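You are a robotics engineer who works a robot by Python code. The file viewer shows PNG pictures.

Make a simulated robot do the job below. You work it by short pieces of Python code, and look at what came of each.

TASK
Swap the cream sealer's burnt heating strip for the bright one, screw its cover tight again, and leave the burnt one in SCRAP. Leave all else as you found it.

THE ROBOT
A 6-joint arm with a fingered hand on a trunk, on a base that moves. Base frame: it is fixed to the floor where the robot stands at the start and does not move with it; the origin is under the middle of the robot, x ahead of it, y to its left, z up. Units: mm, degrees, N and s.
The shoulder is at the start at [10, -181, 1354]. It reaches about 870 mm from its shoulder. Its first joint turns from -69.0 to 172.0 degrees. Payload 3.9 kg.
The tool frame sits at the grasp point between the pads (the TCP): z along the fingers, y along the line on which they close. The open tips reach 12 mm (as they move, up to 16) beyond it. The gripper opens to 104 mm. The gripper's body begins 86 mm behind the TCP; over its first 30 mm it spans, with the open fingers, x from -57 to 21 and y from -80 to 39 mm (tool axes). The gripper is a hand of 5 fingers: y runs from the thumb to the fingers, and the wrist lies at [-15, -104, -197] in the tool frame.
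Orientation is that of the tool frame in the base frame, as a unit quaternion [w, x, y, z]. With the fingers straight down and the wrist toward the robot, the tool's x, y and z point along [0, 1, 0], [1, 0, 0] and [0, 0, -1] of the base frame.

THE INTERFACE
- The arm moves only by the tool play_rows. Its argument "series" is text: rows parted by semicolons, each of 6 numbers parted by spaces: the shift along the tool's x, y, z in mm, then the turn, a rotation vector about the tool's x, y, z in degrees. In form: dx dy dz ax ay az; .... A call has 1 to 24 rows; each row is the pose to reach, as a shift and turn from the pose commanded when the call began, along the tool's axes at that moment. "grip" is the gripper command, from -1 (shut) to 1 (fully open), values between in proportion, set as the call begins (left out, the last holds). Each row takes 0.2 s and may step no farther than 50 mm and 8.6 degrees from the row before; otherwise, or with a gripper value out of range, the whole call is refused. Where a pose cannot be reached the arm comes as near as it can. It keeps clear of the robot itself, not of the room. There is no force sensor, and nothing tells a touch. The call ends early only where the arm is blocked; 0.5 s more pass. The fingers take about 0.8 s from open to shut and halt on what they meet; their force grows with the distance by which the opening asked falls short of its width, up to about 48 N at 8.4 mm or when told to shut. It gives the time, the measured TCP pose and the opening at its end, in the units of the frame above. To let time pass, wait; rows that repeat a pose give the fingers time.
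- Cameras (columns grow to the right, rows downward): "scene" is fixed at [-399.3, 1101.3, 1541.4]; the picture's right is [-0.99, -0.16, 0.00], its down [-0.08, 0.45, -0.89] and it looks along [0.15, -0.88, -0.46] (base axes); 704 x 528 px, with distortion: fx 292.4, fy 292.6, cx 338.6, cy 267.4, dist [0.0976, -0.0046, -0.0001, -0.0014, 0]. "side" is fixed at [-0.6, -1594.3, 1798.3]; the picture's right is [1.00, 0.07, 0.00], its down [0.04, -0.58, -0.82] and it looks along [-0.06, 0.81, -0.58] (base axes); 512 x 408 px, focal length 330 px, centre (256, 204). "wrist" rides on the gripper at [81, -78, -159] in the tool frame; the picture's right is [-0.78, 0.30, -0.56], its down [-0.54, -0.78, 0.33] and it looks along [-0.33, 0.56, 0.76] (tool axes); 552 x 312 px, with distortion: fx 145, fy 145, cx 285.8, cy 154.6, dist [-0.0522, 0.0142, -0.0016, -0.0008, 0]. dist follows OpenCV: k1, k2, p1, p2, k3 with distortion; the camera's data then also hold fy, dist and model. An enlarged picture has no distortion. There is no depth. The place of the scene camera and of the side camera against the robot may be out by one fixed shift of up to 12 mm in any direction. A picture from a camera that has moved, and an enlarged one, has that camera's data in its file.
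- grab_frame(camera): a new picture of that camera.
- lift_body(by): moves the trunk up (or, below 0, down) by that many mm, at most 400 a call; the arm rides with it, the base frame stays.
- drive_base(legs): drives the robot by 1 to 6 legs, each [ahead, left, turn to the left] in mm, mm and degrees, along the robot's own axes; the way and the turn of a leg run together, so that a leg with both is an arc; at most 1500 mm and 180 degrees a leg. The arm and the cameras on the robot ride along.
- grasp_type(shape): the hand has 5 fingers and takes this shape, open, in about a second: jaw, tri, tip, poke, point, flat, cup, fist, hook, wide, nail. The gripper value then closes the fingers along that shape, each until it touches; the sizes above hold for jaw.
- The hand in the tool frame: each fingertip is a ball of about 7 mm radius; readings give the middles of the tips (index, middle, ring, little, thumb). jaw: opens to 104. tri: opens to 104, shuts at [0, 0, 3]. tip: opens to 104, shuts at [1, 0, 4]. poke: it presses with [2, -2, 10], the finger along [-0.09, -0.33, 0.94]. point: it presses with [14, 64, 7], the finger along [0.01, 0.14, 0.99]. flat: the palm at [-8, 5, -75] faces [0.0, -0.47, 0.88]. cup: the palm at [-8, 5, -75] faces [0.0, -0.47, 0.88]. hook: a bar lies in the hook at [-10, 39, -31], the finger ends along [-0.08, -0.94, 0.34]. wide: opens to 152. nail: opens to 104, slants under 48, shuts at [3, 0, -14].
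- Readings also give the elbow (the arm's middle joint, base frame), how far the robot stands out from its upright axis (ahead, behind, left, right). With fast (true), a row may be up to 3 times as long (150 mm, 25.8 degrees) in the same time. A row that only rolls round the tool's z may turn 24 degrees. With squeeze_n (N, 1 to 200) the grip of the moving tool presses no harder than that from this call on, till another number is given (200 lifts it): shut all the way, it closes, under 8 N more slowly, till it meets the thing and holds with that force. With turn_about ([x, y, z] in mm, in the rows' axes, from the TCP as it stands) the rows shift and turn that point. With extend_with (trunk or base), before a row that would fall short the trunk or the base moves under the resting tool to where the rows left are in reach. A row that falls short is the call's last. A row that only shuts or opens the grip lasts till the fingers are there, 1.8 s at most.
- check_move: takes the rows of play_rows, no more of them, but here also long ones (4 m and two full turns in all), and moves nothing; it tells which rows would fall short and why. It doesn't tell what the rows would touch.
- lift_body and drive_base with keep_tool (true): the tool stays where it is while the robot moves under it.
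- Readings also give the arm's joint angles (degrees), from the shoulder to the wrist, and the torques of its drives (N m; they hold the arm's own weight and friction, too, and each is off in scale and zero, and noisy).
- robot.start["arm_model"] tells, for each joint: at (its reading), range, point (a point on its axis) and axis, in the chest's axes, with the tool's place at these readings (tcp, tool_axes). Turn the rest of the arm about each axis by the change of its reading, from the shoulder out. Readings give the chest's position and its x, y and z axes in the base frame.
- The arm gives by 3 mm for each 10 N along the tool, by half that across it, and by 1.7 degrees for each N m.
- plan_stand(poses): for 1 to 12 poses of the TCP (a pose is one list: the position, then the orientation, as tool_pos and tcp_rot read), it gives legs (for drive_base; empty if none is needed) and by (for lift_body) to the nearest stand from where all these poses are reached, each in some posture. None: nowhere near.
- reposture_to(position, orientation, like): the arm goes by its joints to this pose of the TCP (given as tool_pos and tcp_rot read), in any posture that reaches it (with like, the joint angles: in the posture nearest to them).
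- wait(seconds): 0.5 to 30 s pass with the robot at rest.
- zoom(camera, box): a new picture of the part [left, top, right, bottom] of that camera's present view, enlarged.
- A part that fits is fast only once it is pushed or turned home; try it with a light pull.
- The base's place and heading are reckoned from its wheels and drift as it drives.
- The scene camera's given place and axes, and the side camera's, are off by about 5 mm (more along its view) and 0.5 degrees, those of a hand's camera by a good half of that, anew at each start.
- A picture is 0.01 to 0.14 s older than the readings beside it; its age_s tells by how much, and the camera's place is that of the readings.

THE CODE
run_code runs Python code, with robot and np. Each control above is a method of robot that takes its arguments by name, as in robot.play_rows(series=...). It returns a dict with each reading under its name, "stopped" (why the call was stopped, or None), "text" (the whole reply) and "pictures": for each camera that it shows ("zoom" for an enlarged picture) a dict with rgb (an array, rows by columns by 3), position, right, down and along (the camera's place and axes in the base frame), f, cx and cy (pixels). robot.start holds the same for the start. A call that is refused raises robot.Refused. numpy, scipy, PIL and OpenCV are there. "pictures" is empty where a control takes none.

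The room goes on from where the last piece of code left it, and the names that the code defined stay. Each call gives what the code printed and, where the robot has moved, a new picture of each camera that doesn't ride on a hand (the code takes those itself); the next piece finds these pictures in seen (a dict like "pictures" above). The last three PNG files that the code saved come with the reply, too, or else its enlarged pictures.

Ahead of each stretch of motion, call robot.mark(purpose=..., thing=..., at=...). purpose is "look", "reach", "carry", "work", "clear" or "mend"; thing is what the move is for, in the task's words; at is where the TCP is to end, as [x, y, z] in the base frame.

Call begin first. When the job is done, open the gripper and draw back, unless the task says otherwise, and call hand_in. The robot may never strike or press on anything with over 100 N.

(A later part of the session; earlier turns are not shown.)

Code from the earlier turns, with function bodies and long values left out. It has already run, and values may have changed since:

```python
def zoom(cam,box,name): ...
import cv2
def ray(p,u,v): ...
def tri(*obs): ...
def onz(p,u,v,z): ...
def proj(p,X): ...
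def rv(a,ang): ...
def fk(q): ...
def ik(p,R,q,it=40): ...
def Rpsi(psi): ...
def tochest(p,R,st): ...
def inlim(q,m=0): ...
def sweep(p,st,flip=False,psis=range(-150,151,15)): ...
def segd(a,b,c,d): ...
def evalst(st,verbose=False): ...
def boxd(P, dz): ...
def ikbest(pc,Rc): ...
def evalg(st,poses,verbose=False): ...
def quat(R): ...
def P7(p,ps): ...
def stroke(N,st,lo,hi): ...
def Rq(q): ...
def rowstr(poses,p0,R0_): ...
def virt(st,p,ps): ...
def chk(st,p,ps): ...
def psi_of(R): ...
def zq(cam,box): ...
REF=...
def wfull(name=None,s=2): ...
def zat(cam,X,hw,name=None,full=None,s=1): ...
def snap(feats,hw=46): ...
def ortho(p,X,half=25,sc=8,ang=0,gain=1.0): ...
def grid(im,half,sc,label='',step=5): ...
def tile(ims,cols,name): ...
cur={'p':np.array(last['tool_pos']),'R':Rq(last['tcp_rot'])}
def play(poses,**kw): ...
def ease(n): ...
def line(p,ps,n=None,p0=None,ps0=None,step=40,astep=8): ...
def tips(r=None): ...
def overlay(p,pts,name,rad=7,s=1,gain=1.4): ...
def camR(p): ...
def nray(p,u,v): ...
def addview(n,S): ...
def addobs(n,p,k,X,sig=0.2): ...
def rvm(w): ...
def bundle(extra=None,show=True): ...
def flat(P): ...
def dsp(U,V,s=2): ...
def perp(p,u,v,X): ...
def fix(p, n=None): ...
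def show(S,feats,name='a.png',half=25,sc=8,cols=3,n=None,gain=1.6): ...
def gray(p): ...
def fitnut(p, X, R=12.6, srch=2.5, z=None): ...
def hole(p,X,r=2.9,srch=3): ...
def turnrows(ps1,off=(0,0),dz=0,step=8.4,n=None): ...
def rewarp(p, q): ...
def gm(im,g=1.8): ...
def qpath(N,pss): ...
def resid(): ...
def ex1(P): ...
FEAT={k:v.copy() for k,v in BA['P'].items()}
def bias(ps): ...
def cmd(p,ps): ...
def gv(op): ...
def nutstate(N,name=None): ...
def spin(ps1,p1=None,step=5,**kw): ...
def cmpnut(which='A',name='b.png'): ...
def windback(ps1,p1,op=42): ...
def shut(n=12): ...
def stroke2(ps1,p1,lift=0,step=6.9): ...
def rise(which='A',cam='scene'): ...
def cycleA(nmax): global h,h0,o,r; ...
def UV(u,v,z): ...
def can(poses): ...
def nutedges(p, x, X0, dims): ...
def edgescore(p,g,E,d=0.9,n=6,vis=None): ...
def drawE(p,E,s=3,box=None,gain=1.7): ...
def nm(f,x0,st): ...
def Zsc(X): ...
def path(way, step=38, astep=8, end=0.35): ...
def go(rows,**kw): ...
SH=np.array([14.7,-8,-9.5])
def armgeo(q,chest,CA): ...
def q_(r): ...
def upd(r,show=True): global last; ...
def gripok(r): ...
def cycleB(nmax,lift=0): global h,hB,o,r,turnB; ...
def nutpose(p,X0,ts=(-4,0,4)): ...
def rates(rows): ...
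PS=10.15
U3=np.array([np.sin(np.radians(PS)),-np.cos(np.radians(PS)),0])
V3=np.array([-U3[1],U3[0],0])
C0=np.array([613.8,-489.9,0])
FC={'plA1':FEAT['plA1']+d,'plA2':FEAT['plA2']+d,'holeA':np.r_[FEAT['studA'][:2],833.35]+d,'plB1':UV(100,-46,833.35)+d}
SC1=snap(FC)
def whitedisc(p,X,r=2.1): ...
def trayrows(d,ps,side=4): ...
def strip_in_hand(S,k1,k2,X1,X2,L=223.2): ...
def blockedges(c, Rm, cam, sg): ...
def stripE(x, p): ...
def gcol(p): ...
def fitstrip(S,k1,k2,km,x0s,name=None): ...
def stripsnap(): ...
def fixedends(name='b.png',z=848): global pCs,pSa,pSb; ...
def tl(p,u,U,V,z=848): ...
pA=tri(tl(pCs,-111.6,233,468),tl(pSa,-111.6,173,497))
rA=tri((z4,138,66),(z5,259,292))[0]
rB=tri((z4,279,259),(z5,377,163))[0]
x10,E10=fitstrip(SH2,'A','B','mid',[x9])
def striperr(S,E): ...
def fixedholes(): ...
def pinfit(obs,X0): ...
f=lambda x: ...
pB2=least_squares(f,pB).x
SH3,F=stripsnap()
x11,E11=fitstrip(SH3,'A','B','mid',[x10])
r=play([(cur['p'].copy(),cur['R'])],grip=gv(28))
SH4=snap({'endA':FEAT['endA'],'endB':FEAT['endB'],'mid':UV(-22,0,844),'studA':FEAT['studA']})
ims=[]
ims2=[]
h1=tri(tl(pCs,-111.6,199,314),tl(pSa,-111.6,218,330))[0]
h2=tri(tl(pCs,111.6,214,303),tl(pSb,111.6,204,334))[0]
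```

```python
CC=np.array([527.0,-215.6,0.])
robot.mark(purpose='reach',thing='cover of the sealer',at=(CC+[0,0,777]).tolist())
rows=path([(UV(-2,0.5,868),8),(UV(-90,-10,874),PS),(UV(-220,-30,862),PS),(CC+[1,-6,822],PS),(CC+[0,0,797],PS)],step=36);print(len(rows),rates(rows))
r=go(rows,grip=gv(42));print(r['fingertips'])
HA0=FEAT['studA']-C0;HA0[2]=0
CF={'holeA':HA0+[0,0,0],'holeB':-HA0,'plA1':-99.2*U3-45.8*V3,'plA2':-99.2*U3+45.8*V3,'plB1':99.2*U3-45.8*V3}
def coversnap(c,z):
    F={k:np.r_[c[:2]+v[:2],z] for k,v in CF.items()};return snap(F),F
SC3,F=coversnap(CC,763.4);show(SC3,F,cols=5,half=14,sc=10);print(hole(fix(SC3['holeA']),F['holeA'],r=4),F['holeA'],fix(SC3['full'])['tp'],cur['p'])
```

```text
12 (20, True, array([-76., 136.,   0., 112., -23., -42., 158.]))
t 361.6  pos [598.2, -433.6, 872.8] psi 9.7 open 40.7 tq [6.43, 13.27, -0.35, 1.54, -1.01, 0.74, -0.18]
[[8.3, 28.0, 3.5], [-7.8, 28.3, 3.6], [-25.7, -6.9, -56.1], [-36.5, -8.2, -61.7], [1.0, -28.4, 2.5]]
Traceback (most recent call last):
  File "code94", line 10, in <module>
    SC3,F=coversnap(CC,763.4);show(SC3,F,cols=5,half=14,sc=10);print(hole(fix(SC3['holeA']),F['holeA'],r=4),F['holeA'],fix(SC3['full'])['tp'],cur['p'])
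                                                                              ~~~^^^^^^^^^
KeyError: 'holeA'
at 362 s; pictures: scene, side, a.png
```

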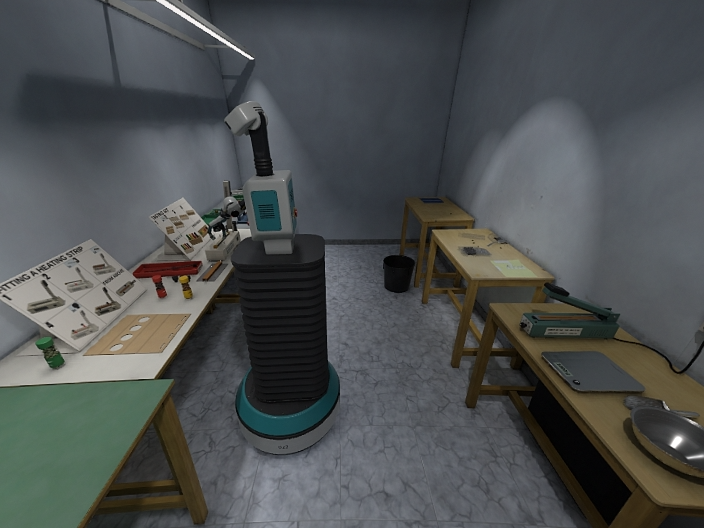

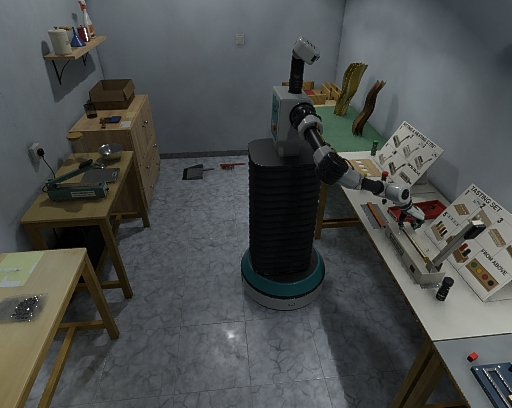

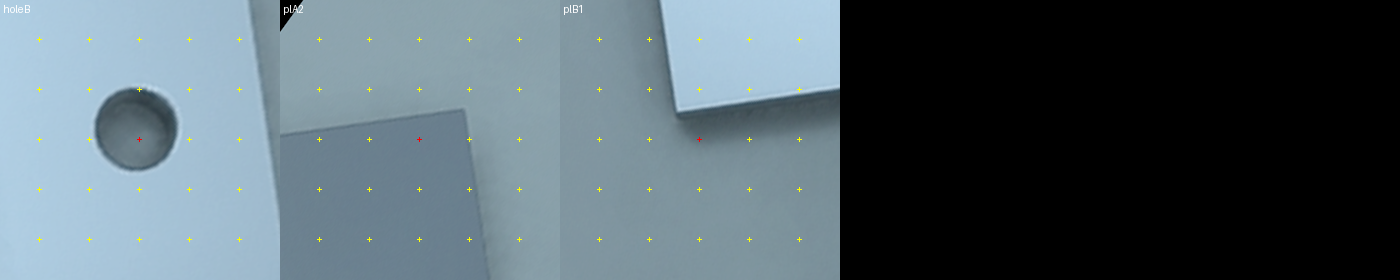

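```python
print(last['text']);print([np.round(p,1).tolist() for p,R in rows[:6]])
t=robot.check_move(series='0 0 0 0 0 0');print(t['text']);print(tips())
```

```text
clock: 361.6
tool_pos: [598.2, -433.6, 872.8]
tcp_rot: [-0.004, 0.645, 0.764, 0.0]
opening: 40.7
shape: tri
fingertips: [[8.3, 28.0, 3.5], [-7.8, 28.3, 3.6], [-25.7, -6.9, -56.1], [-36.5, -8.2, -61.7], [1.0, -28.4, 2.5]]
joint angles: [-27.8, 83.1, 0.0, 102.9, 55.2, -28.8, 32.4]
joint torques: [6.43, 13.27, -0.35, 1.54, -1.01, 0.74, -0.18]
elbow: [208.3, -511.2, 1198.3]
out of reach, approached as far as the arm can: row 3 (row 3: the arm can't take that pose from this posture; short by 3.0 mm and 0.0 degrees)
joints allow a turn about the tool's z of: [110.0, -10.0]
trunk travel left (down, up): [-352.0, 105.0]
robot x, y, heading: [80.9, -16.1, 12.2]
stands out: [482.0, 324.0, 284.0, 581.0]
chest position: [60.2, -26.3, 1248.4]
chest axes: [[0.9772, 0.2098, -0.0309], [-0.2098, 0.9777, 0.0041], [0.0311, 0.0024, 0.9995]]
[[614.0, -487.9, 863.2], [606.1, -462.0, 872.4], [596.7, -430.8, 873.6], [587.0, -399.8, 874.0], [576.7, -369.0, 873.0], [566.0, -338.4, 870.7]]
every row is in reach
fingertips at the last pose, as now bent (base frame): [[624.0, -422.0, 868.0], [627.0, -438.0, 868.0], [596.0, -461.0, 928.0], [597.0, -473.0, 934.0], [571.0, -440.0, 869.0]]
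[[ 624.39 -420.7   869.21]
 [ 627.38 -436.52  869.01]
 [ 596.05 -460.38  928.78]
 [ 596.61 -471.28  934.32]
 [ 570.02 -437.36  870.45]]
at 362 s; pictures: scene, side
```

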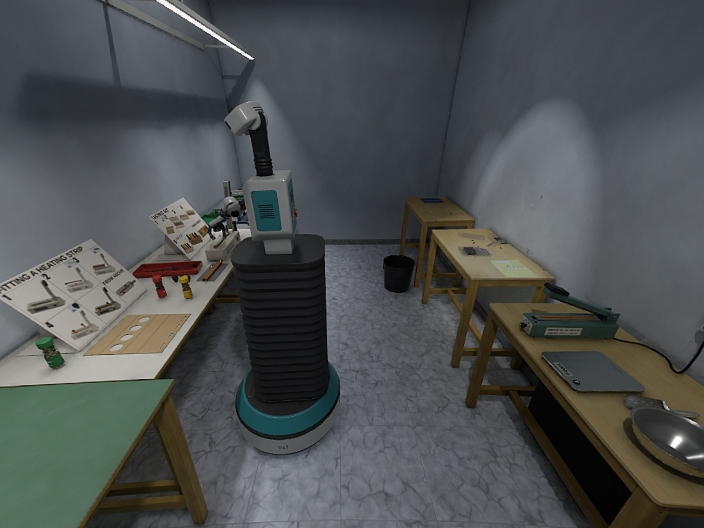

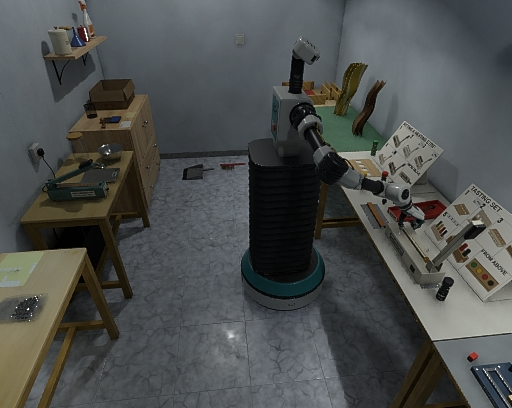

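```python
KEY='fingertips at the last pose, as now bent (base frame)'
def sync():
    f=lambda row:np.array(robot.check_move(series=' '.join(map(str,row)))[KEY],float)
    b=f([0]*6);ax=[]
    for i in range(3):
        e=np.zeros(6);e[i]=1500.3;ax.append((f(e)-f(-e)).mean(0)/3000.6)
    U,_,V=np.linalg.svd(np.array(ax).T);R=U@V
    p=np.mean([b.mean(0)]+[f(r_).mean(0) for r_ in([0,0,0,180,0,0],[0,0,0,0,180,0],[0,0,0,0,0,180])],axis=0)
    print('commanded',p,'psi %.2f'%psi_of(R),'z axis',R[:,2].round(4).tolist(),'was',cur['p']);cur['p']=p;cur['R']=R
sync()
def rates(rows,verbose=False):
    q=np.array(last['joint angles']);out=[];c=np.array(last['chest position']);CA=np.array(last['chest axes'])
    p_,R_,_,_=fk(q);dp=p_-CA@(np.array(last['tool_pos'])-c)
    for p,R in rows:
        q1,ok=ik(CA@(p-c)+dp,CA@R,q);out.append((round(np.abs(q1-q).max()),ok,q1[1]));q=q1
    return 'max step',max(o[0] for o in out),all(o[1] for o in out),'max J2',round(max(o[2] for o in out)),q.round(0)
def play(poses,**kw):
    r=robot.play_rows(series=rowstr(poses,cur['p'],cur['R']),**kw);upd(r)
    cur['p']=np.array(poses[-1][0],float);cur['R']=poses[-1][1]
    if r['stopped'] or 'out of reach' in r['text'] or 'blocked' in r['text']:
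        print(r['text']);sync();raise Exception('call ended short')
    return r
rows=path([(UV(-110,18,868),PS),(UV(-190,10,860),PS),(UV(-265,-20,835),PS),(CC+[0,0,797],PS)],step=34);print(len(rows),rates(rows),can(rows))
```

```text
Traceback (most recent call last):
  File "code96", line 11, in <module>
    sync()
    ~~~~^^
  File "code96", line 7, in sync
    e=np.zeros(6);e[i]=1500.3;ax.append((f(e)-f(-e)).mean(0)/3000.6)
                                         ~^^^
  File "code96", line 4, in <lambda>
    f=lambda row:np.array(robot.check_move(series=' '.join(map(str,row)))[KEY],float)
                          ~~~~~~~~~~~~~~~~^^^^^^^^^^^^^^^^^^^^^^^^^^^^^^^
Refused: 1500.3 is not a number from -1500 to 1500
at 362 s; pictures: scene, side
```

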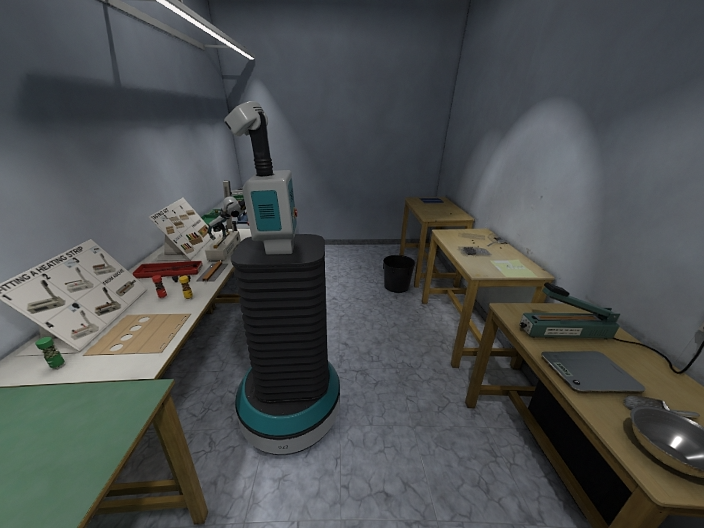

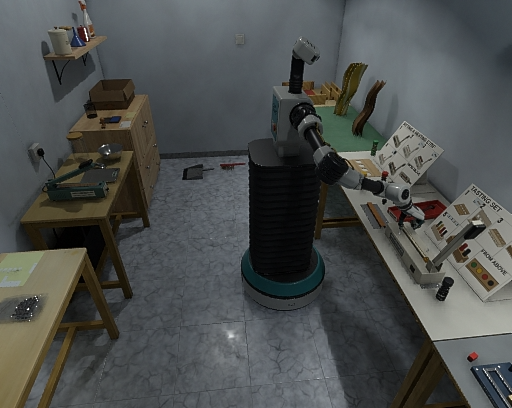

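```python
def sync():
    f=lambda row:np.array(robot.check_move(series=' '.join(map(str,row)))[KEY],float)
    b=f([0]*6);ax=[]
    for i in range(3):
        e=np.zeros(6);e[i]=900.3;ax.append((f(e)-f(-e)).mean(0)/1800.6)
    U,_,V=np.linalg.svd(np.array(ax).T);R=U@V
    p=np.mean([b.mean(0)]+[f(r_).mean(0) for r_ in([0,0,0,180,0,0],[0,0,0,0,180,0],[0,0,0,0,0,180])],axis=0)
    print('commanded',p,'psi %.2f'%psi_of(R),'z axis',R[:,2].round(4).tolist(),'was',cur['p']);cur['p']=p;cur['R']=R
sync()
def rates(rows,verbose=False):
    q=np.array(last['joint angles']);out=[];c=np.array(last['chest position']);CA=np.array(last['chest axes'])
    p_,R_,_,_=fk(q);dp=p_-CA@(np.array(last['tool_pos'])-c)
    for p,R in rows:
        q1,ok=ik(CA@(p-c)+dp,CA@R,q);out.append((round(np.abs(q1-q).max()),ok,q1[1]));q=q1
    return 'max step',max(o[0] for o in out),all(o[1] for o in out),'max J2',round(max(o[2] for o in out)),q.round(0)
def play(poses,**kw):
    r=robot.play_rows(series=rowstr(poses,cur['p'],cur['R']),**kw);upd(r)
    cur['p']=np.array(poses[-1][0],float);cur['R']=poses[-1][1]
    if r['stopped'] or 'out of reach' in r['text'] or 'blocked' in r['text']:
        print(r['text']);sync();raise Exception('call ended short')
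    return r
rows=path([(UV(-75,12,868),PS),(UV(-130,22,866),PS),(UV(-200,10,857),PS),(UV(-265,-20,835),PS),(CC+[0,0,797],PS)],step=34);print(len(rows),rates(rows),can(rows))
```

```text
commanded [ 598.25 -434.95  872.  ] psi 9.80 z axis [-0.0012, 0.0032, -1.0] was [ 527.  -215.6  797. ]
11 ('max step', 14, True, 'max J2', 70, array([ -9.,  15.,   0., 119.,  10., -71.,  10.])) every row is in reach
at 362 s; pictures: scene, side
```

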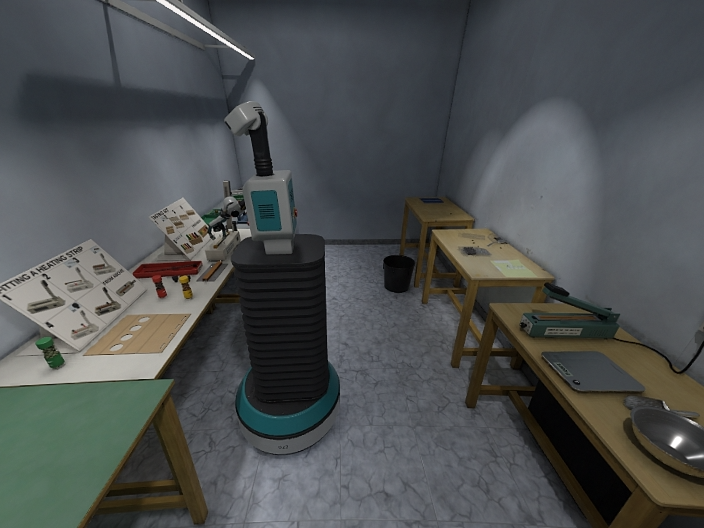

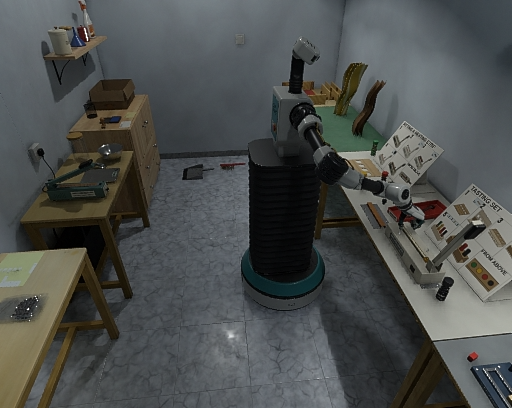

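```python
CC=np.array([528.1,-213.2,0.]);PCV=8.3
robot.mark(purpose='reach',thing='cover of the sealer',at=(CC+[0,0,777]).tolist())
rows=path([(UV(-75,12,868),PS),(UV(-130,22,866),PS),(UV(-200,10,857),9.5),(UV(-265,-20,835),8.6),(CC+[0,0,796],PCV)],step=32)
r=go(rows)
def coversnap(c,z,ps=PS):
    Rz=rvm(np.radians([0,0,ps-PS]));F={k:np.r_[c[:2]+(Rz@v)[:2],z] for k,v in CF.items()};return snap(F),F
SC4,F=coversnap(CC,763.4,PCV);show(SC4,F,cols=5,half=14,sc=10);print(hole(fix(SC4['holeA']),F['holeA'],r=4),F['holeA'],fix(SC4['full'])['tp'],cur['p'])
```

```text
t 364.9  pos [527.6, -213.6, 795.2] psi 8.4 open 40.7 tq [6.54, 2.91, -0.55, 8.15, -1.04, 0.74, -0.2]
(array([ 486.97, -159.97,  763.4 ]), np.float64(4.08), np.float64(2.2)) [ 487.04 -158.65  763.4 ] [ 527.07 -213.43  795.01] [ 528.1 -213.2  796. ]
at 365 s; pictures: scene, side, a.png
```

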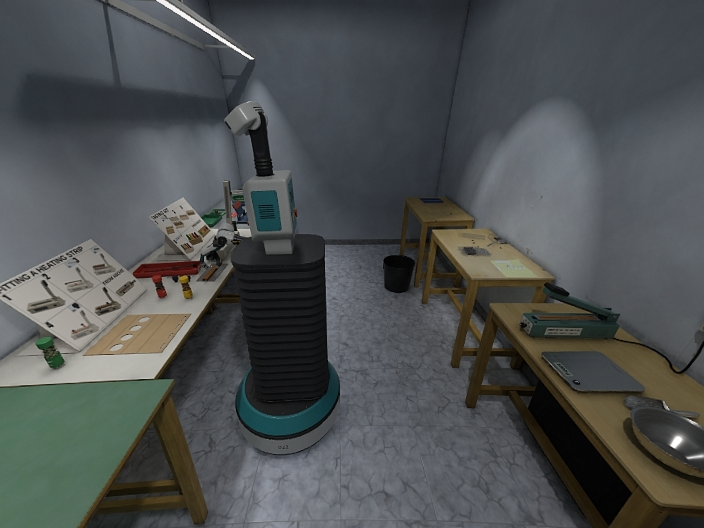

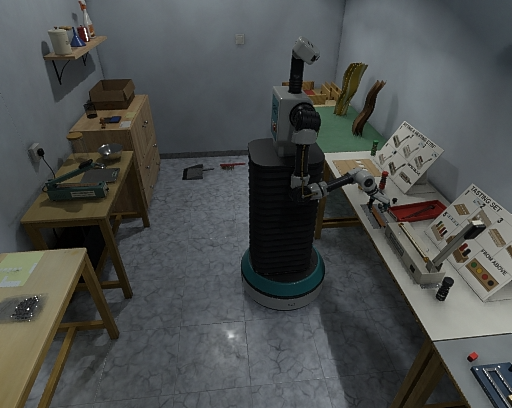

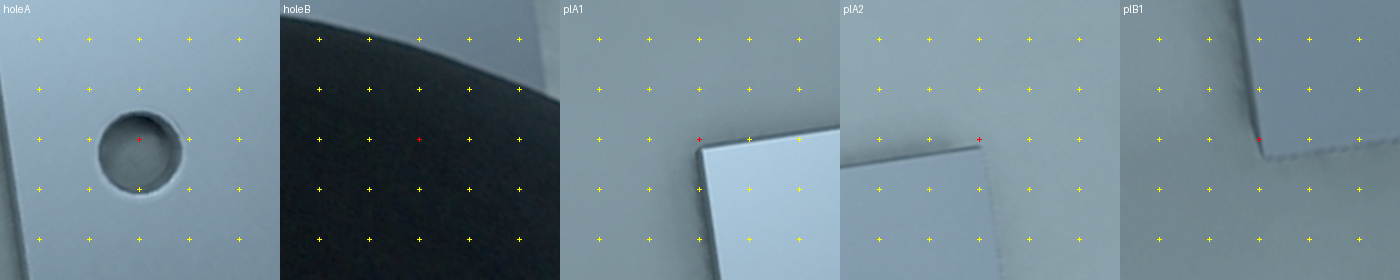

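```python
CC=np.array([528.3,-214.4,0.]);PCV=8.4
r=play([(np.array([528.9,-214.2,z]),Rpsi(PCV)) for z in(790,782,777.8)])
SC5,F=coversnap(CC,763.4,PCV);p=fix(SC5['holeA']);hh_=hole(p,F['holeA'],r=4)[0];print('hole A in tool',p['tR'].T@(hh_-p['tp']),'tp',p['tp'])
p=fix(SC1['holeA']);print('earlier',p['tR'].T@(hole(p,FC['holeA'],r=4)[0]-p['tp']))
if 775.8<fix(SC5['holeA'])['tp'][2]<778.6:
    r=shut(20)
    robot.mark(purpose='carry',thing='cover, back onto its studs',at=UV(0,0,847).tolist())
    p0=cur['p'].copy();r=play([(p0+[0,0,z],cur['R']) for z in(2,7,15,24)]);print(r['fingertips'])
    SC6,F=coversnap(CC,763.4+24,PCV);show(SC6,F,cols=5,half=14,sc=10)
    X=cur['p']-SH;pC=zat('scene',X,22);pS=zat('side',X,30);tile([gm(pC['rgb'],1.4),gm(pS['rgb'],1.4)],2,'b.png')
```

```text
t 366.0  pos [530.4, -213.8, 777.5] psi 8.3 open 40.7 tq [5.62, 4.01, -0.54, 8.49, -1.0, 0.83, -0.15]
hole A in tool [ 59.73 -33.48  14.59] tp [ 529.78 -213.57  777.7 ]
earlier [ 60.42 -33.91  13.16]
t 367.8  pos [530.3, -214.0, 777.0] psi 8.3 open 18.9 tq [6.21, 2.99, -0.53, 9.09, -1.14, 0.84, -0.2]
   tips [[7.8, 16.6, 3.7], [-8.6, 16.0, 3.7], [0.1, -16.9, 3.1]]
t 369.0  pos [529.1, -215.1, 801.6] psi 8.4 open 18.4 tq [7.22, 3.89, -0.35, 9.01, -1.17, 0.82, -0.16]
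[[7.8, 16.6, 3.7], [-8.4, 16.6, 4.5], [-24.2, -3.7, -65.9], [-36.5, -6.2, -70.7], [0.1, -16.9, 3.1]]
at 369 s; pictures: scene, side, a.png, b.png
```

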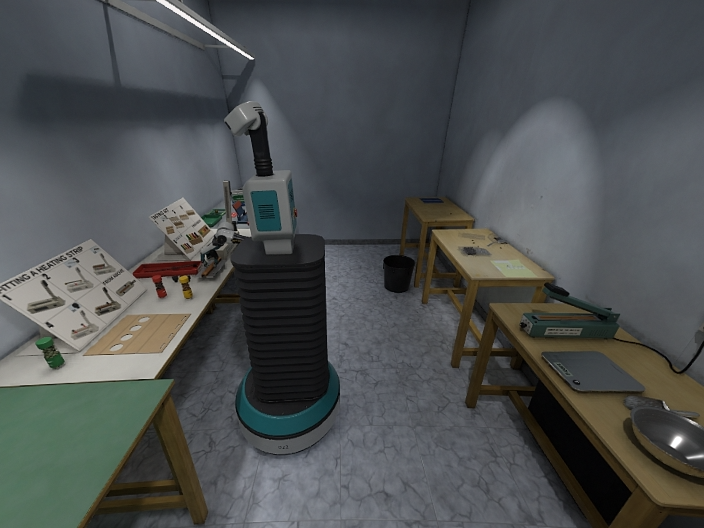

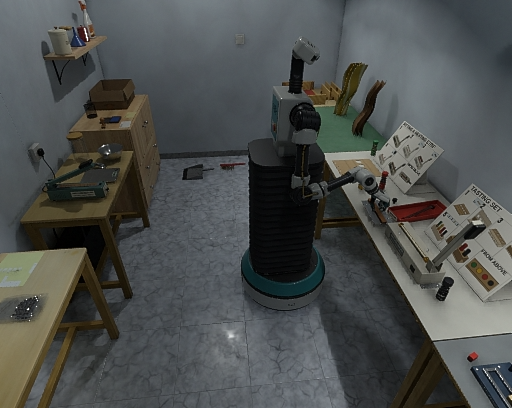

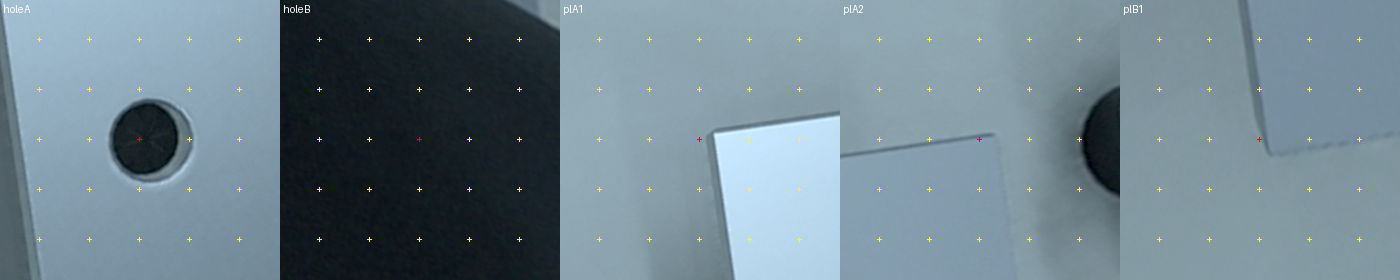

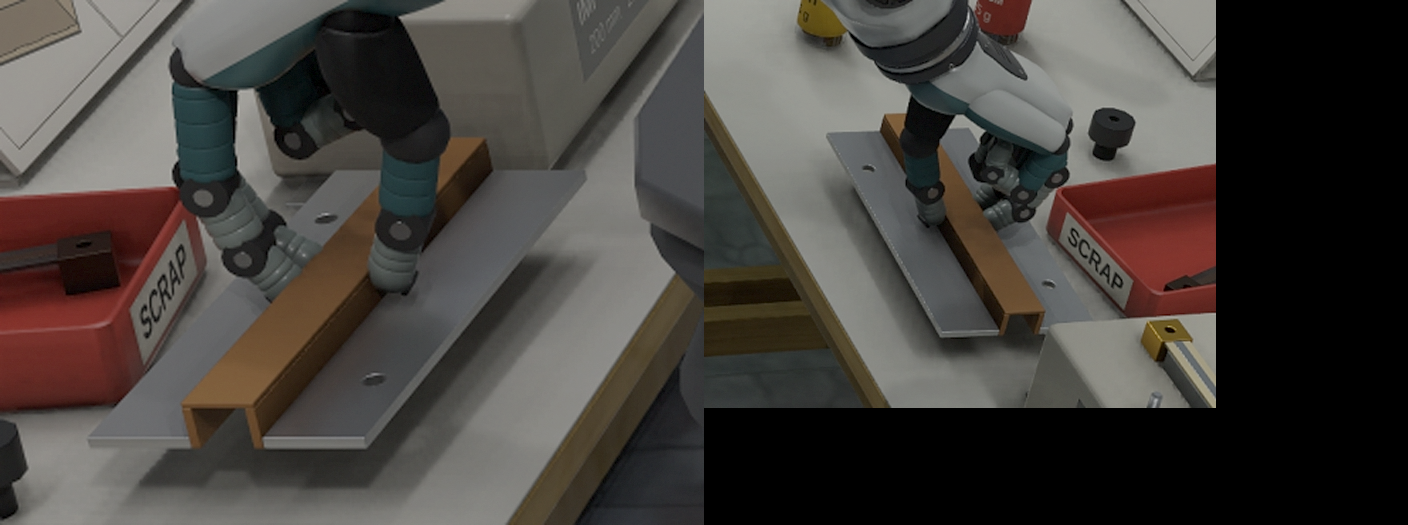

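```python
rows=path([(UV(-280,-30,850),9),(UV(-232,-8,874),9.8),(UV(-130,20,877),PS),(UV(-45,12,876),PS),(UV(-3,1,873),PS),(UV(0,0,869),PS)],step=26)
print(len(rows),rates(rows));r=go(rows);print(r['fingertips'])
def covercheck(name='b.png',wname='a.png'):
    global pCs,pSa,pSb,SCx
    tp=np.array(last['tool_pos']);z=tp[2]-13.8;SCx,F=coversnap(C0,z)
    S2_=snap({'endA':FEAT['endA']});e=hole(fix(S2_['endA']),FEAT['endA'])
    SCx['endA']=S2_['endA'];F['endA']=FEAT['endA'];show(SCx,{k:F[k] for k in('holeA','plA1','plA2','plB1','endA')},wname,cols=5,half=14,sc=10)
    print('endA',e[0]-FEAT['endA'],e[1:],'holeA',hole(fix(SCx['holeA']),F['holeA'],r=4.05)[0]-F['holeA'],'tp',fix(SCx['full'])['tp'],'cmd',cur['p'])
    pCs=zat('scene',UV(0,0,845)-SH,7);pSa=zat('side',FEAT['studA']-SH,8);pSb=zat('side',FEAT['studB']-SH,8);ims=[]
    for p,k in((pCs,'studA'),(pCs,'studB'),(pSa,'studA'),(pSb,'studB')):
        a,b=proj(p,FEAT[k]-SH).astype(int);ims.append(cv2.resize(gm(p['rgb'],1.5)[b-55:b+55,a-50:a+50],None,fx=4,fy=4,interpolation=cv2.INTER_CUBIC))
    tile(ims,4,name)
    return F
F=covercheck()
```

```text
16 ('max step', 7, True, 'max J2', 73, array([-12.,  73.,   0.,  91.,  70., -39.,   4.]))
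t 372.9  pos [616.3, -489.2, 867.9] psi 9.8 open 18.4 tq [7.67, 16.31, -0.45, 3.15, -1.05, 0.96, -0.09]
[[7.8, 16.6, 3.7], [-8.9, 15.9, 4.0], [-24.2, -3.7, -65.9], [-36.5, -6.2, -70.7], [0.1, -16.9, 3.1]]
endA [-0.78 -0.06  0.  ] (np.float64(2.89), np.float64(2.37)) holeA [2.35 1.25 0.  ] tp [ 615.68 -488.98  867.75] cmd [ 613.8 -489.9  869. ]
at 373 s; pictures: scene, side, a.png, b.png
```

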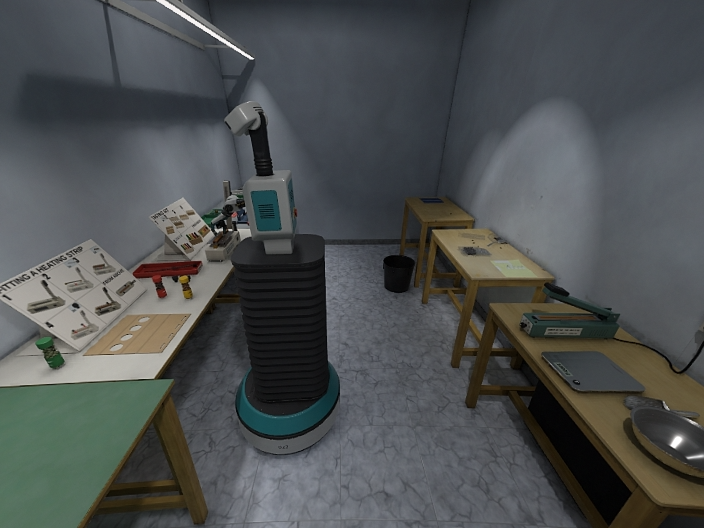

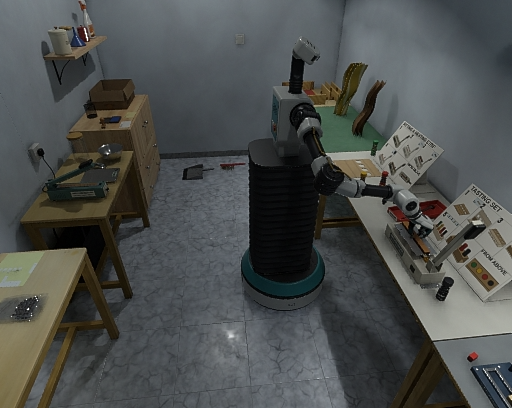

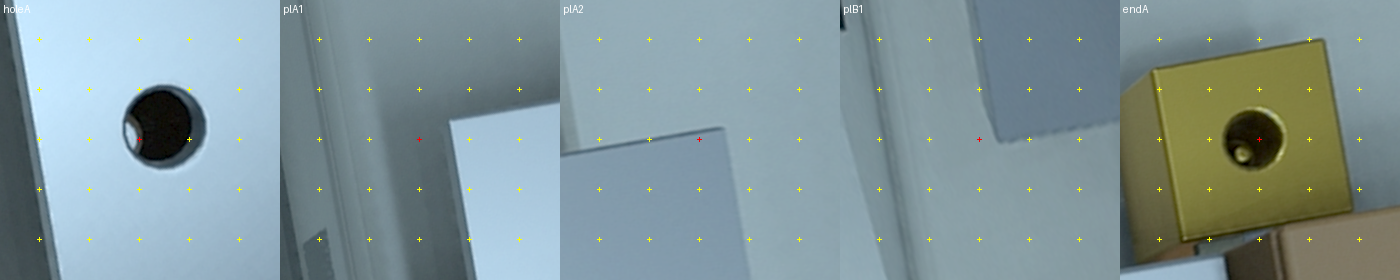

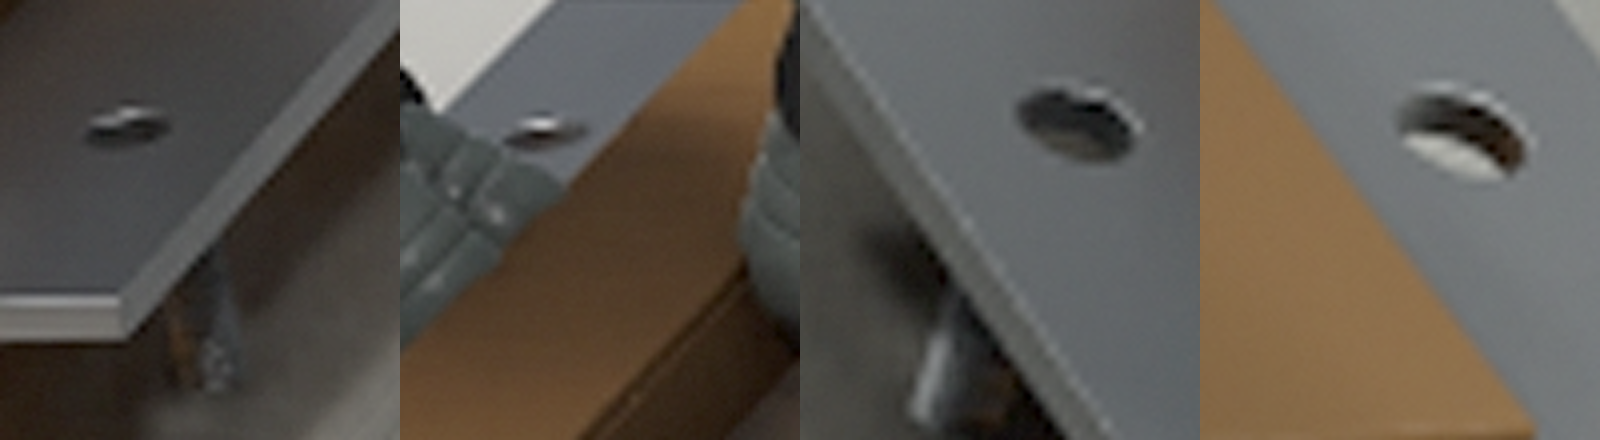

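```python
def darkc(p,X,rx=9,ry=7):
    u,v=proj(p,X);g=gray(p)
    for it in range(4):
        i,j=int(round(u)),int(round(v));W=g[j-ry:j+ry+1,i-rx:i+rx+1];w=np.clip(np.percentile(W,70)*0.5+W.min()*0.5-W,0,None)
        yy,xx=np.mgrid[j-ry:j+ry+1,i-rx:i+rx+1];u,v=(w*xx).sum()/w.sum(),(w*yy).sum()/w.sum()
    return p,u,v
FS={}
for k,X in(('A',[556.3,-428.9,871.7]),('B',[640.8,-534.3,871.9])):
    o1=darkc(REF['scene'],X,12,6);o2=darkc(REF['side'],X,11,8);FS[k]=tri(o1,o2)[0];print(k,o1[1:],o2[1:],tri(o1,o2))
def tl2(p,k,U,V):
    a,b=proj(p,FEAT[k]-SH).astype(int);return (p,a-50+(U+.5)/4-.5,b-55+(V+.5)/4-.5)
def coverr(a1,b1,a2,b2):
    hA=tri(tl2(pCs,'studA',*a1),tl2(pSa,'studA',a2[0]-800,a2[1]));hB=tri(tl2(pCs,'studB',b1[0]-400,b1[1]),tl2(pSb,'studB',b2[0]-1200,b2[1]))
    for h_,k in((hA,'A'),(hB,'B')):d=h_[0]-FS[k];print(k,'u %.2f v %.2f z above seat %.2f'%(d@U3,d@V3,d[2]+28.4+0.5),h_[1])
coverr((128,127),(546,132),(1079,122),(1462,133))
```

```text
A (np.float64(324.37485405829375), np.float64(236.44534977808695)) (np.float64(116.14522668164818), np.float64(107.84714732595577)) (array([ 557.85, -429.33,  870.74]), [1.0, 1.0])
B (np.float64(258.87550443343093), np.float64(119.7459576160752)) (np.float64(358.26649861903485), np.float64(255.61815088713934)) (array([ 642.77, -536.03,  871.04]), [1.1, 1.1])
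A u -1.29 v 2.75 z above seat 22.54 [1.0, 1.0]
B u -0.95 v 2.11 z above seat 21.87 [1.4, 1.4]
at 373 s; pictures: none, as the robot has not moved
```

```python
r=play([(UV(0.6,-1.3,867.5),Rpsi(10.4)),(UV(0.7,-1.5,865.7),Rpsi(10.45))]);F=covercheck()
```

```text
t 374.3  pos [614.0, -488.5, 867.3] psi 10.6 open 18.3 tq [8.09, 16.59, -0.47, 2.92, -1.09, 0.89, -0.22]
endA [-0.61  2.03  0.  ] (np.float64(2.9), np.float64(2.3)) holeA [-0.41  1.38  0.  ] tp [ 613.45 -488.41  867.04] cmd [ 612.45 -490.85  865.7 ]
at 374 s; pictures: scene, side, a.png, b.png
```

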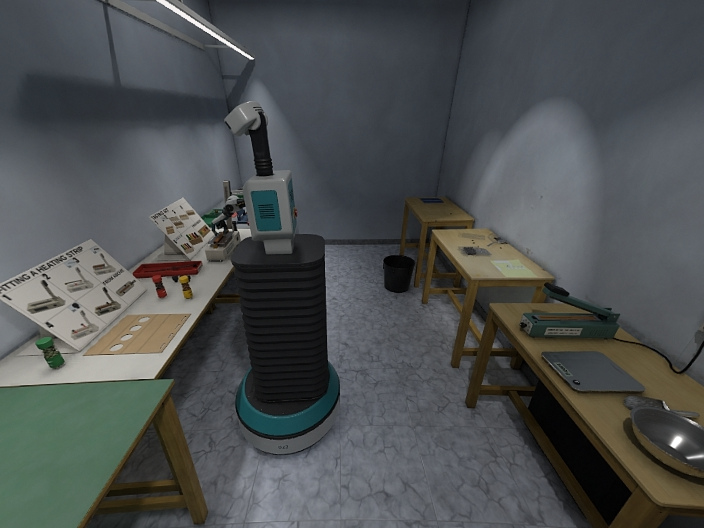

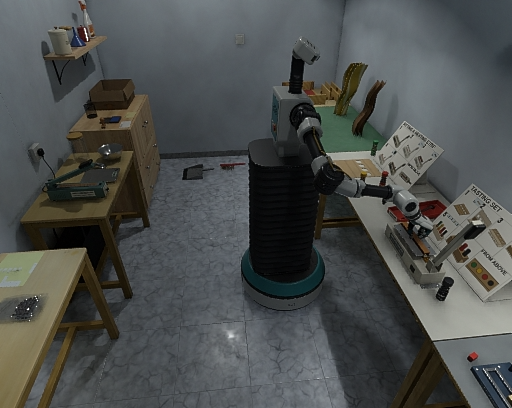

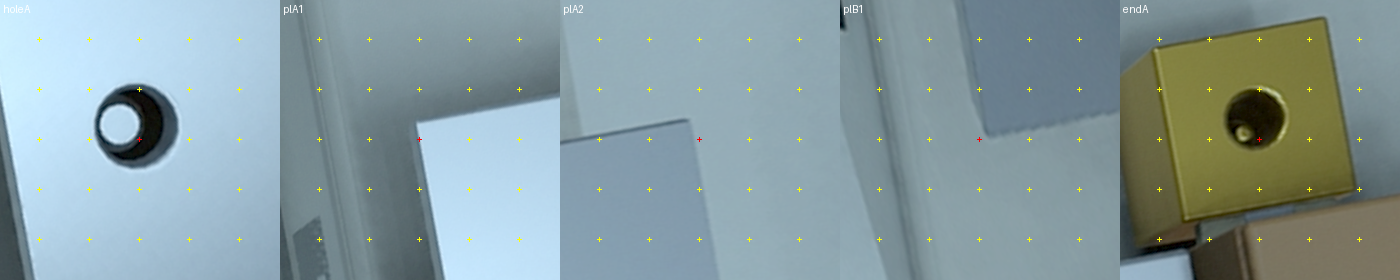

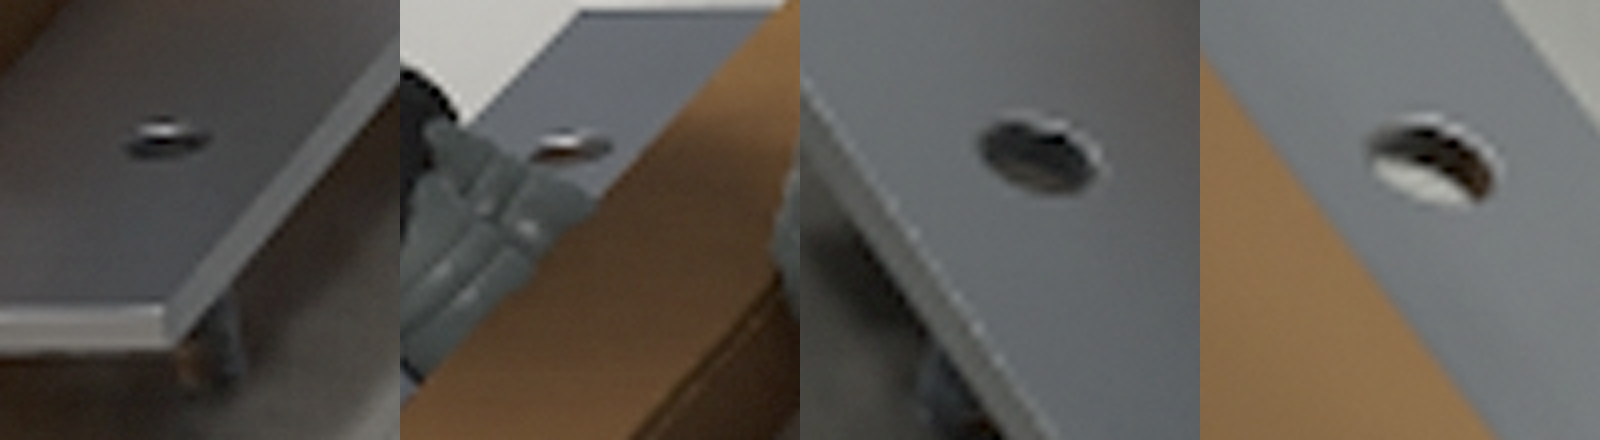

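```python
coverr((166,140),(569,146),(1041,155),(1433,162))
```

```text
A u -0.17 v -0.04 z above seat 20.78 [1.0, 1.0]
B u -0.31 v 0.38 z above seat 20.15 [1.5, 1.5]
at 374 s; pictures: none, as the robot has not moved
```

```python
r=play([(UV(0.5,-1.2,z),Rpsi(10.35)) for z in(864,861.5,859,856.5,854.5)]);print(r['fingertips']);F=covercheck()
```

```text
t 375.6  pos [613.4, -489.9, 854.3] psi 10.4 open 18.3 tq [8.74, 16.12, -0.3, 4.0, -1.14, 0.86, -0.13]
[[7.8, 16.6, 3.7], [-8.9, 15.9, 4.0], [-24.2, -3.7, -65.9], [-36.5, -6.2, -70.7], [0.1, -16.9, 3.1]]
endA [-0.74  0.19  0.  ] (np.float64(2.91), np.float64(2.26)) holeA [-1.5  -0.28  0.  ] tp [ 612.37 -489.83  854.33] cmd [ 612.71 -490.6   854.5 ]
at 376 s; pictures: scene, side, a.png, b.png
```

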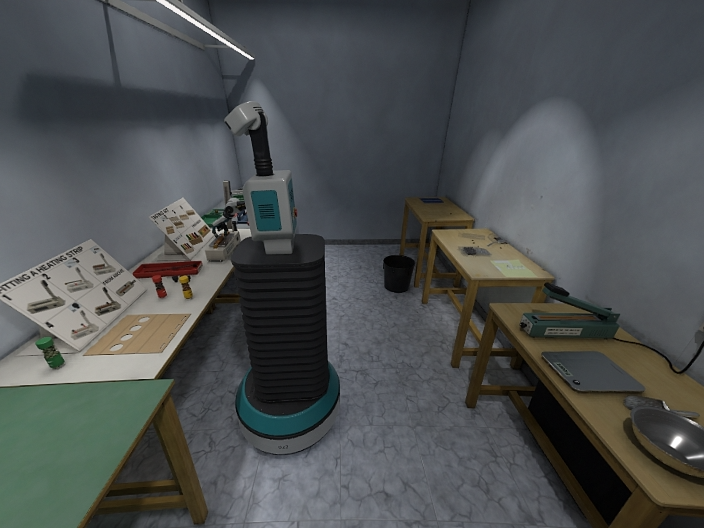

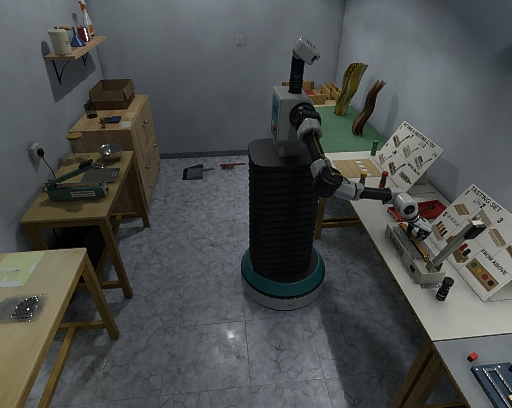

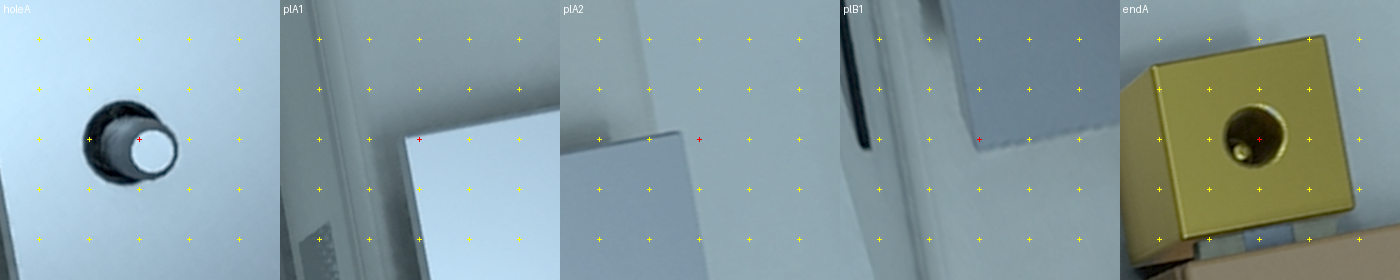

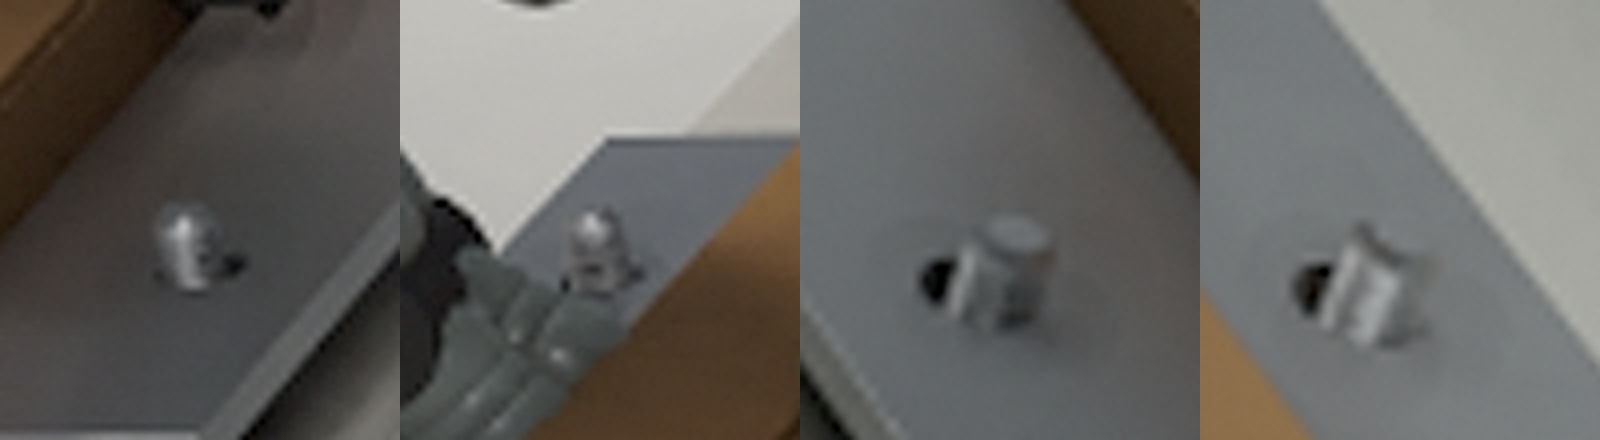

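```python
r=play([(UV(0.4,-0.6,z),Rpsi(10.3)) for z in(852,849.5,847.6,846.6)]);print(r['fingertips'])
robot.mark(purpose='clear',thing='cover of the sealer',at=UV(0,0,870).tolist())
r=play([(cur['p'].copy(),cur['R'])],grip=gv(42));print(r['fingertips'])
def cmpcover(name='b.png'):
    ims=[];ims2=[]
    for cam,X in(('scene',UV(-99,-30,834)),('scene',UV(-99,35,834)),('scene',UV(99,-40,834)),('side',UV(99,-36,834)),('side',UV(-99,-36,834))):
        p=zat(cam,X-SH,8);a,b=proj(p,X-SH).astype(int);sl=np.s_[max(0,b-40):b+40,max(0,a-48):a+48]
        ims.append(cv2.resize(gm(rewarp(REF[cam],p),1.5)[sl],None,fx=4,fy=4,interpolation=cv2.INTER_CUBIC));ims2.append(cv2.resize(gm(p['rgb'],1.5)[sl],None,fx=4,fy=4,interpolation=cv2.INTER_CUBIC))
    tile(ims+ims2,5,name)
cmpcover()
SCx,F=coversnap(C0,833.35);show(SCx,F,cols=5,half=14,sc=10)
```

```text
t 376.6  pos [614.9, -490.2, 846.8] psi 10.4 open 18.3 tq [7.63, 15.44, -0.34, 3.63, -1.06, 0.96, -0.12]
[[7.8, 16.6, 3.7], [-9.2, 16.5, 2.6], [-24.2, -3.7, -65.9], [-36.5, -6.2, -70.7], [0.1, -16.9, 3.1]]
t 378.1  pos [614.6, -490.1, 846.8] psi 10.4 open 42.7 tq [7.27, 15.21, -0.3, 3.76, -1.02, 0.69, -0.16]
[[9.7, 27.9, 3.8], [-8.9, 28.0, 3.9], [-24.6, -7.2, -55.8], [-37.1, -7.9, -63.8], [-0.7, -28.9, 3.2]]
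at 378 s; pictures: scene, side, b.png, a.png
```

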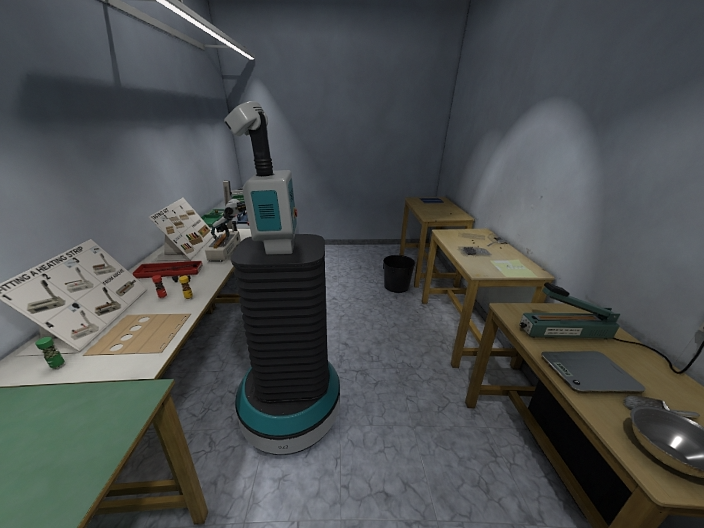

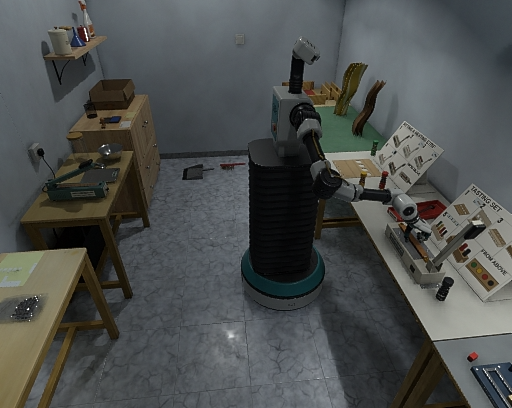

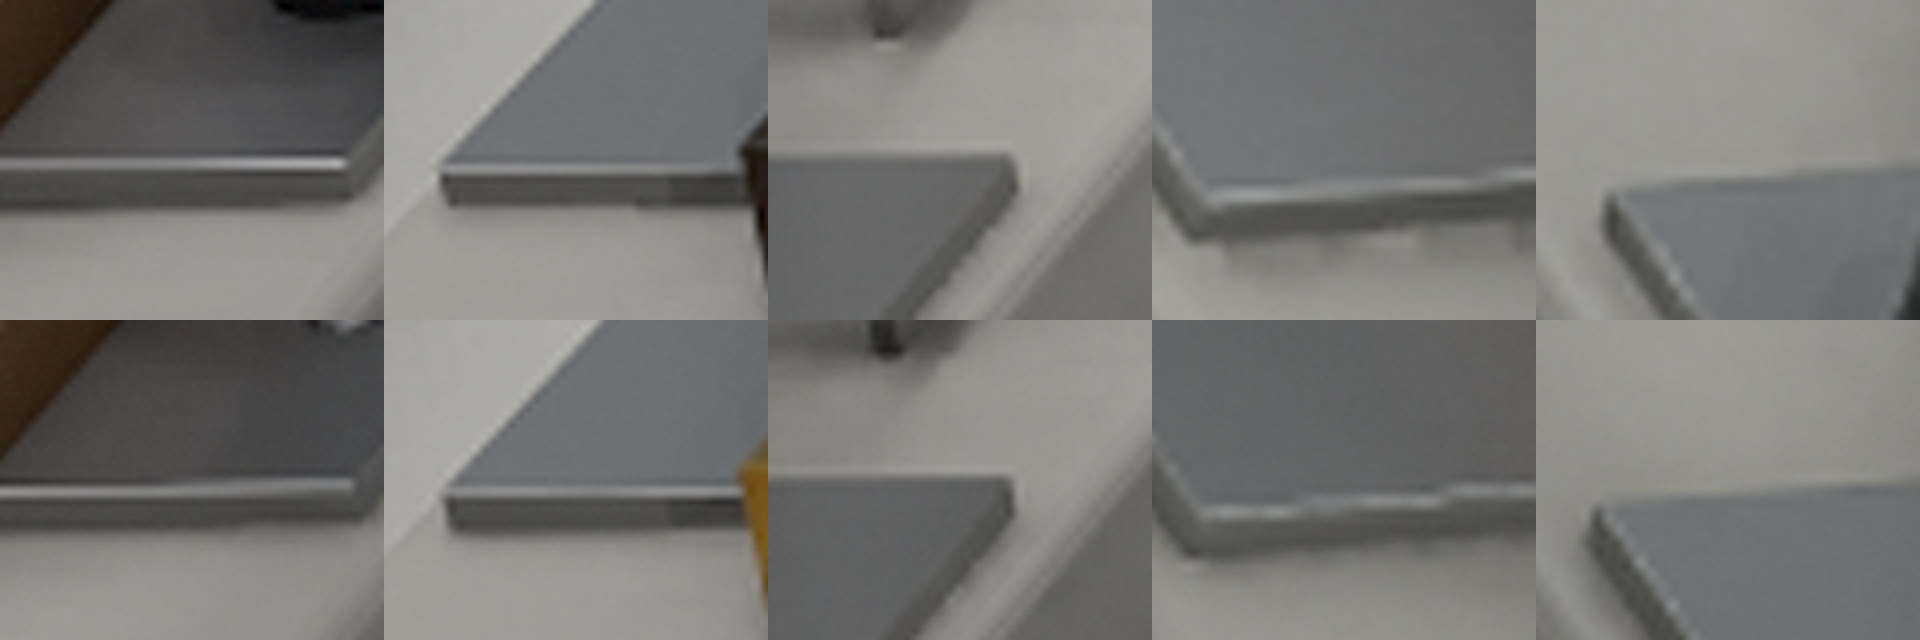

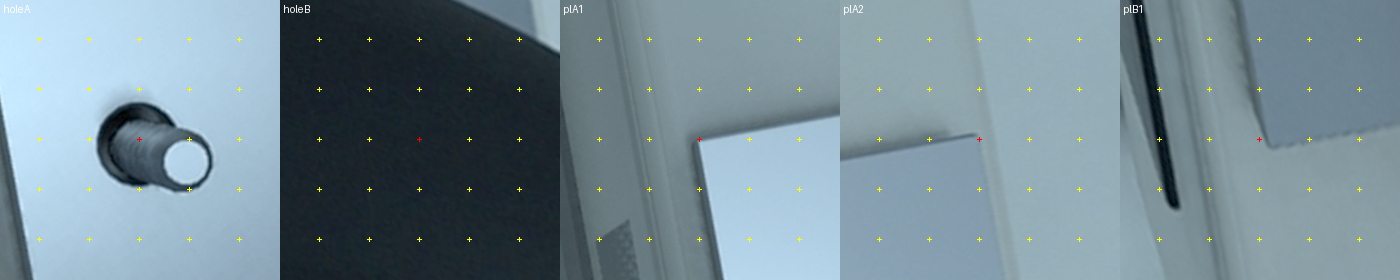

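```python
NBp=np.array([598.0,-104.1,788.7]);NAp=np.array([655.7,-91.2,788.7])
robot.mark(purpose='reach',thing='far thumb nut on the bench',at=[598,-104,786])
rows=path([(UV(-3,1,866),11),(np.array([618,-400,869.]),22),(np.array([607,-230,858.]),45),(np.array([598.5,-112,824.]),61),(np.array([598,-104,806.]),62)],step=38)
print(len(rows),rates(rows));r=go(rows)
o=nutstate(NBp);X,a,off,S=o;print(cur['p'])
d=X-fix(S['nut'])['tp'];tgt=cur['p']+[d[0]*0.6,d[1]*0.6,0]
r=play([(np.r_[tgt[:2],z],Rpsi(62)) for z in(799,791,786.3)]);o=nutstate(NBp,'a.png');print(cur['p'])
```

```text
14 ('max step', 7, True, 'max J2', 72, array([ 16.,   8.,   0.,  99.,  35., -87., -43.]))
t 382.1  pos [596.0, -103.6, 808.0] psi 62.2 open 42.7 tq [12.2, 2.1, -0.55, 8.47, -0.29, 0.59, -0.17]
nut [ 598.06 -103.88  788.7 ] angle 25.7 R 12.8 score 1.67 | in tool [-1.97  0.52 19.11] tp [ 596.02 -103.48  807.8 ]
[ 598. -104.  806.]
t 383.1  pos [599.0, -105.1, 787.4] psi 62.2 open 42.7 tq [11.78, 1.08, -0.24, 8.68, -0.45, 0.52, -0.19]
nut [ 597.33 -103.71  788.7 ] angle 26.0 R 12.81 score 1.56 | in tool [ 1.39  0.58 -1.76] tp [ 598.3  -104.87  786.94]
[ 599.23 -104.24  786.3 ]
at 383 s; pictures: scene, side, a.png
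```

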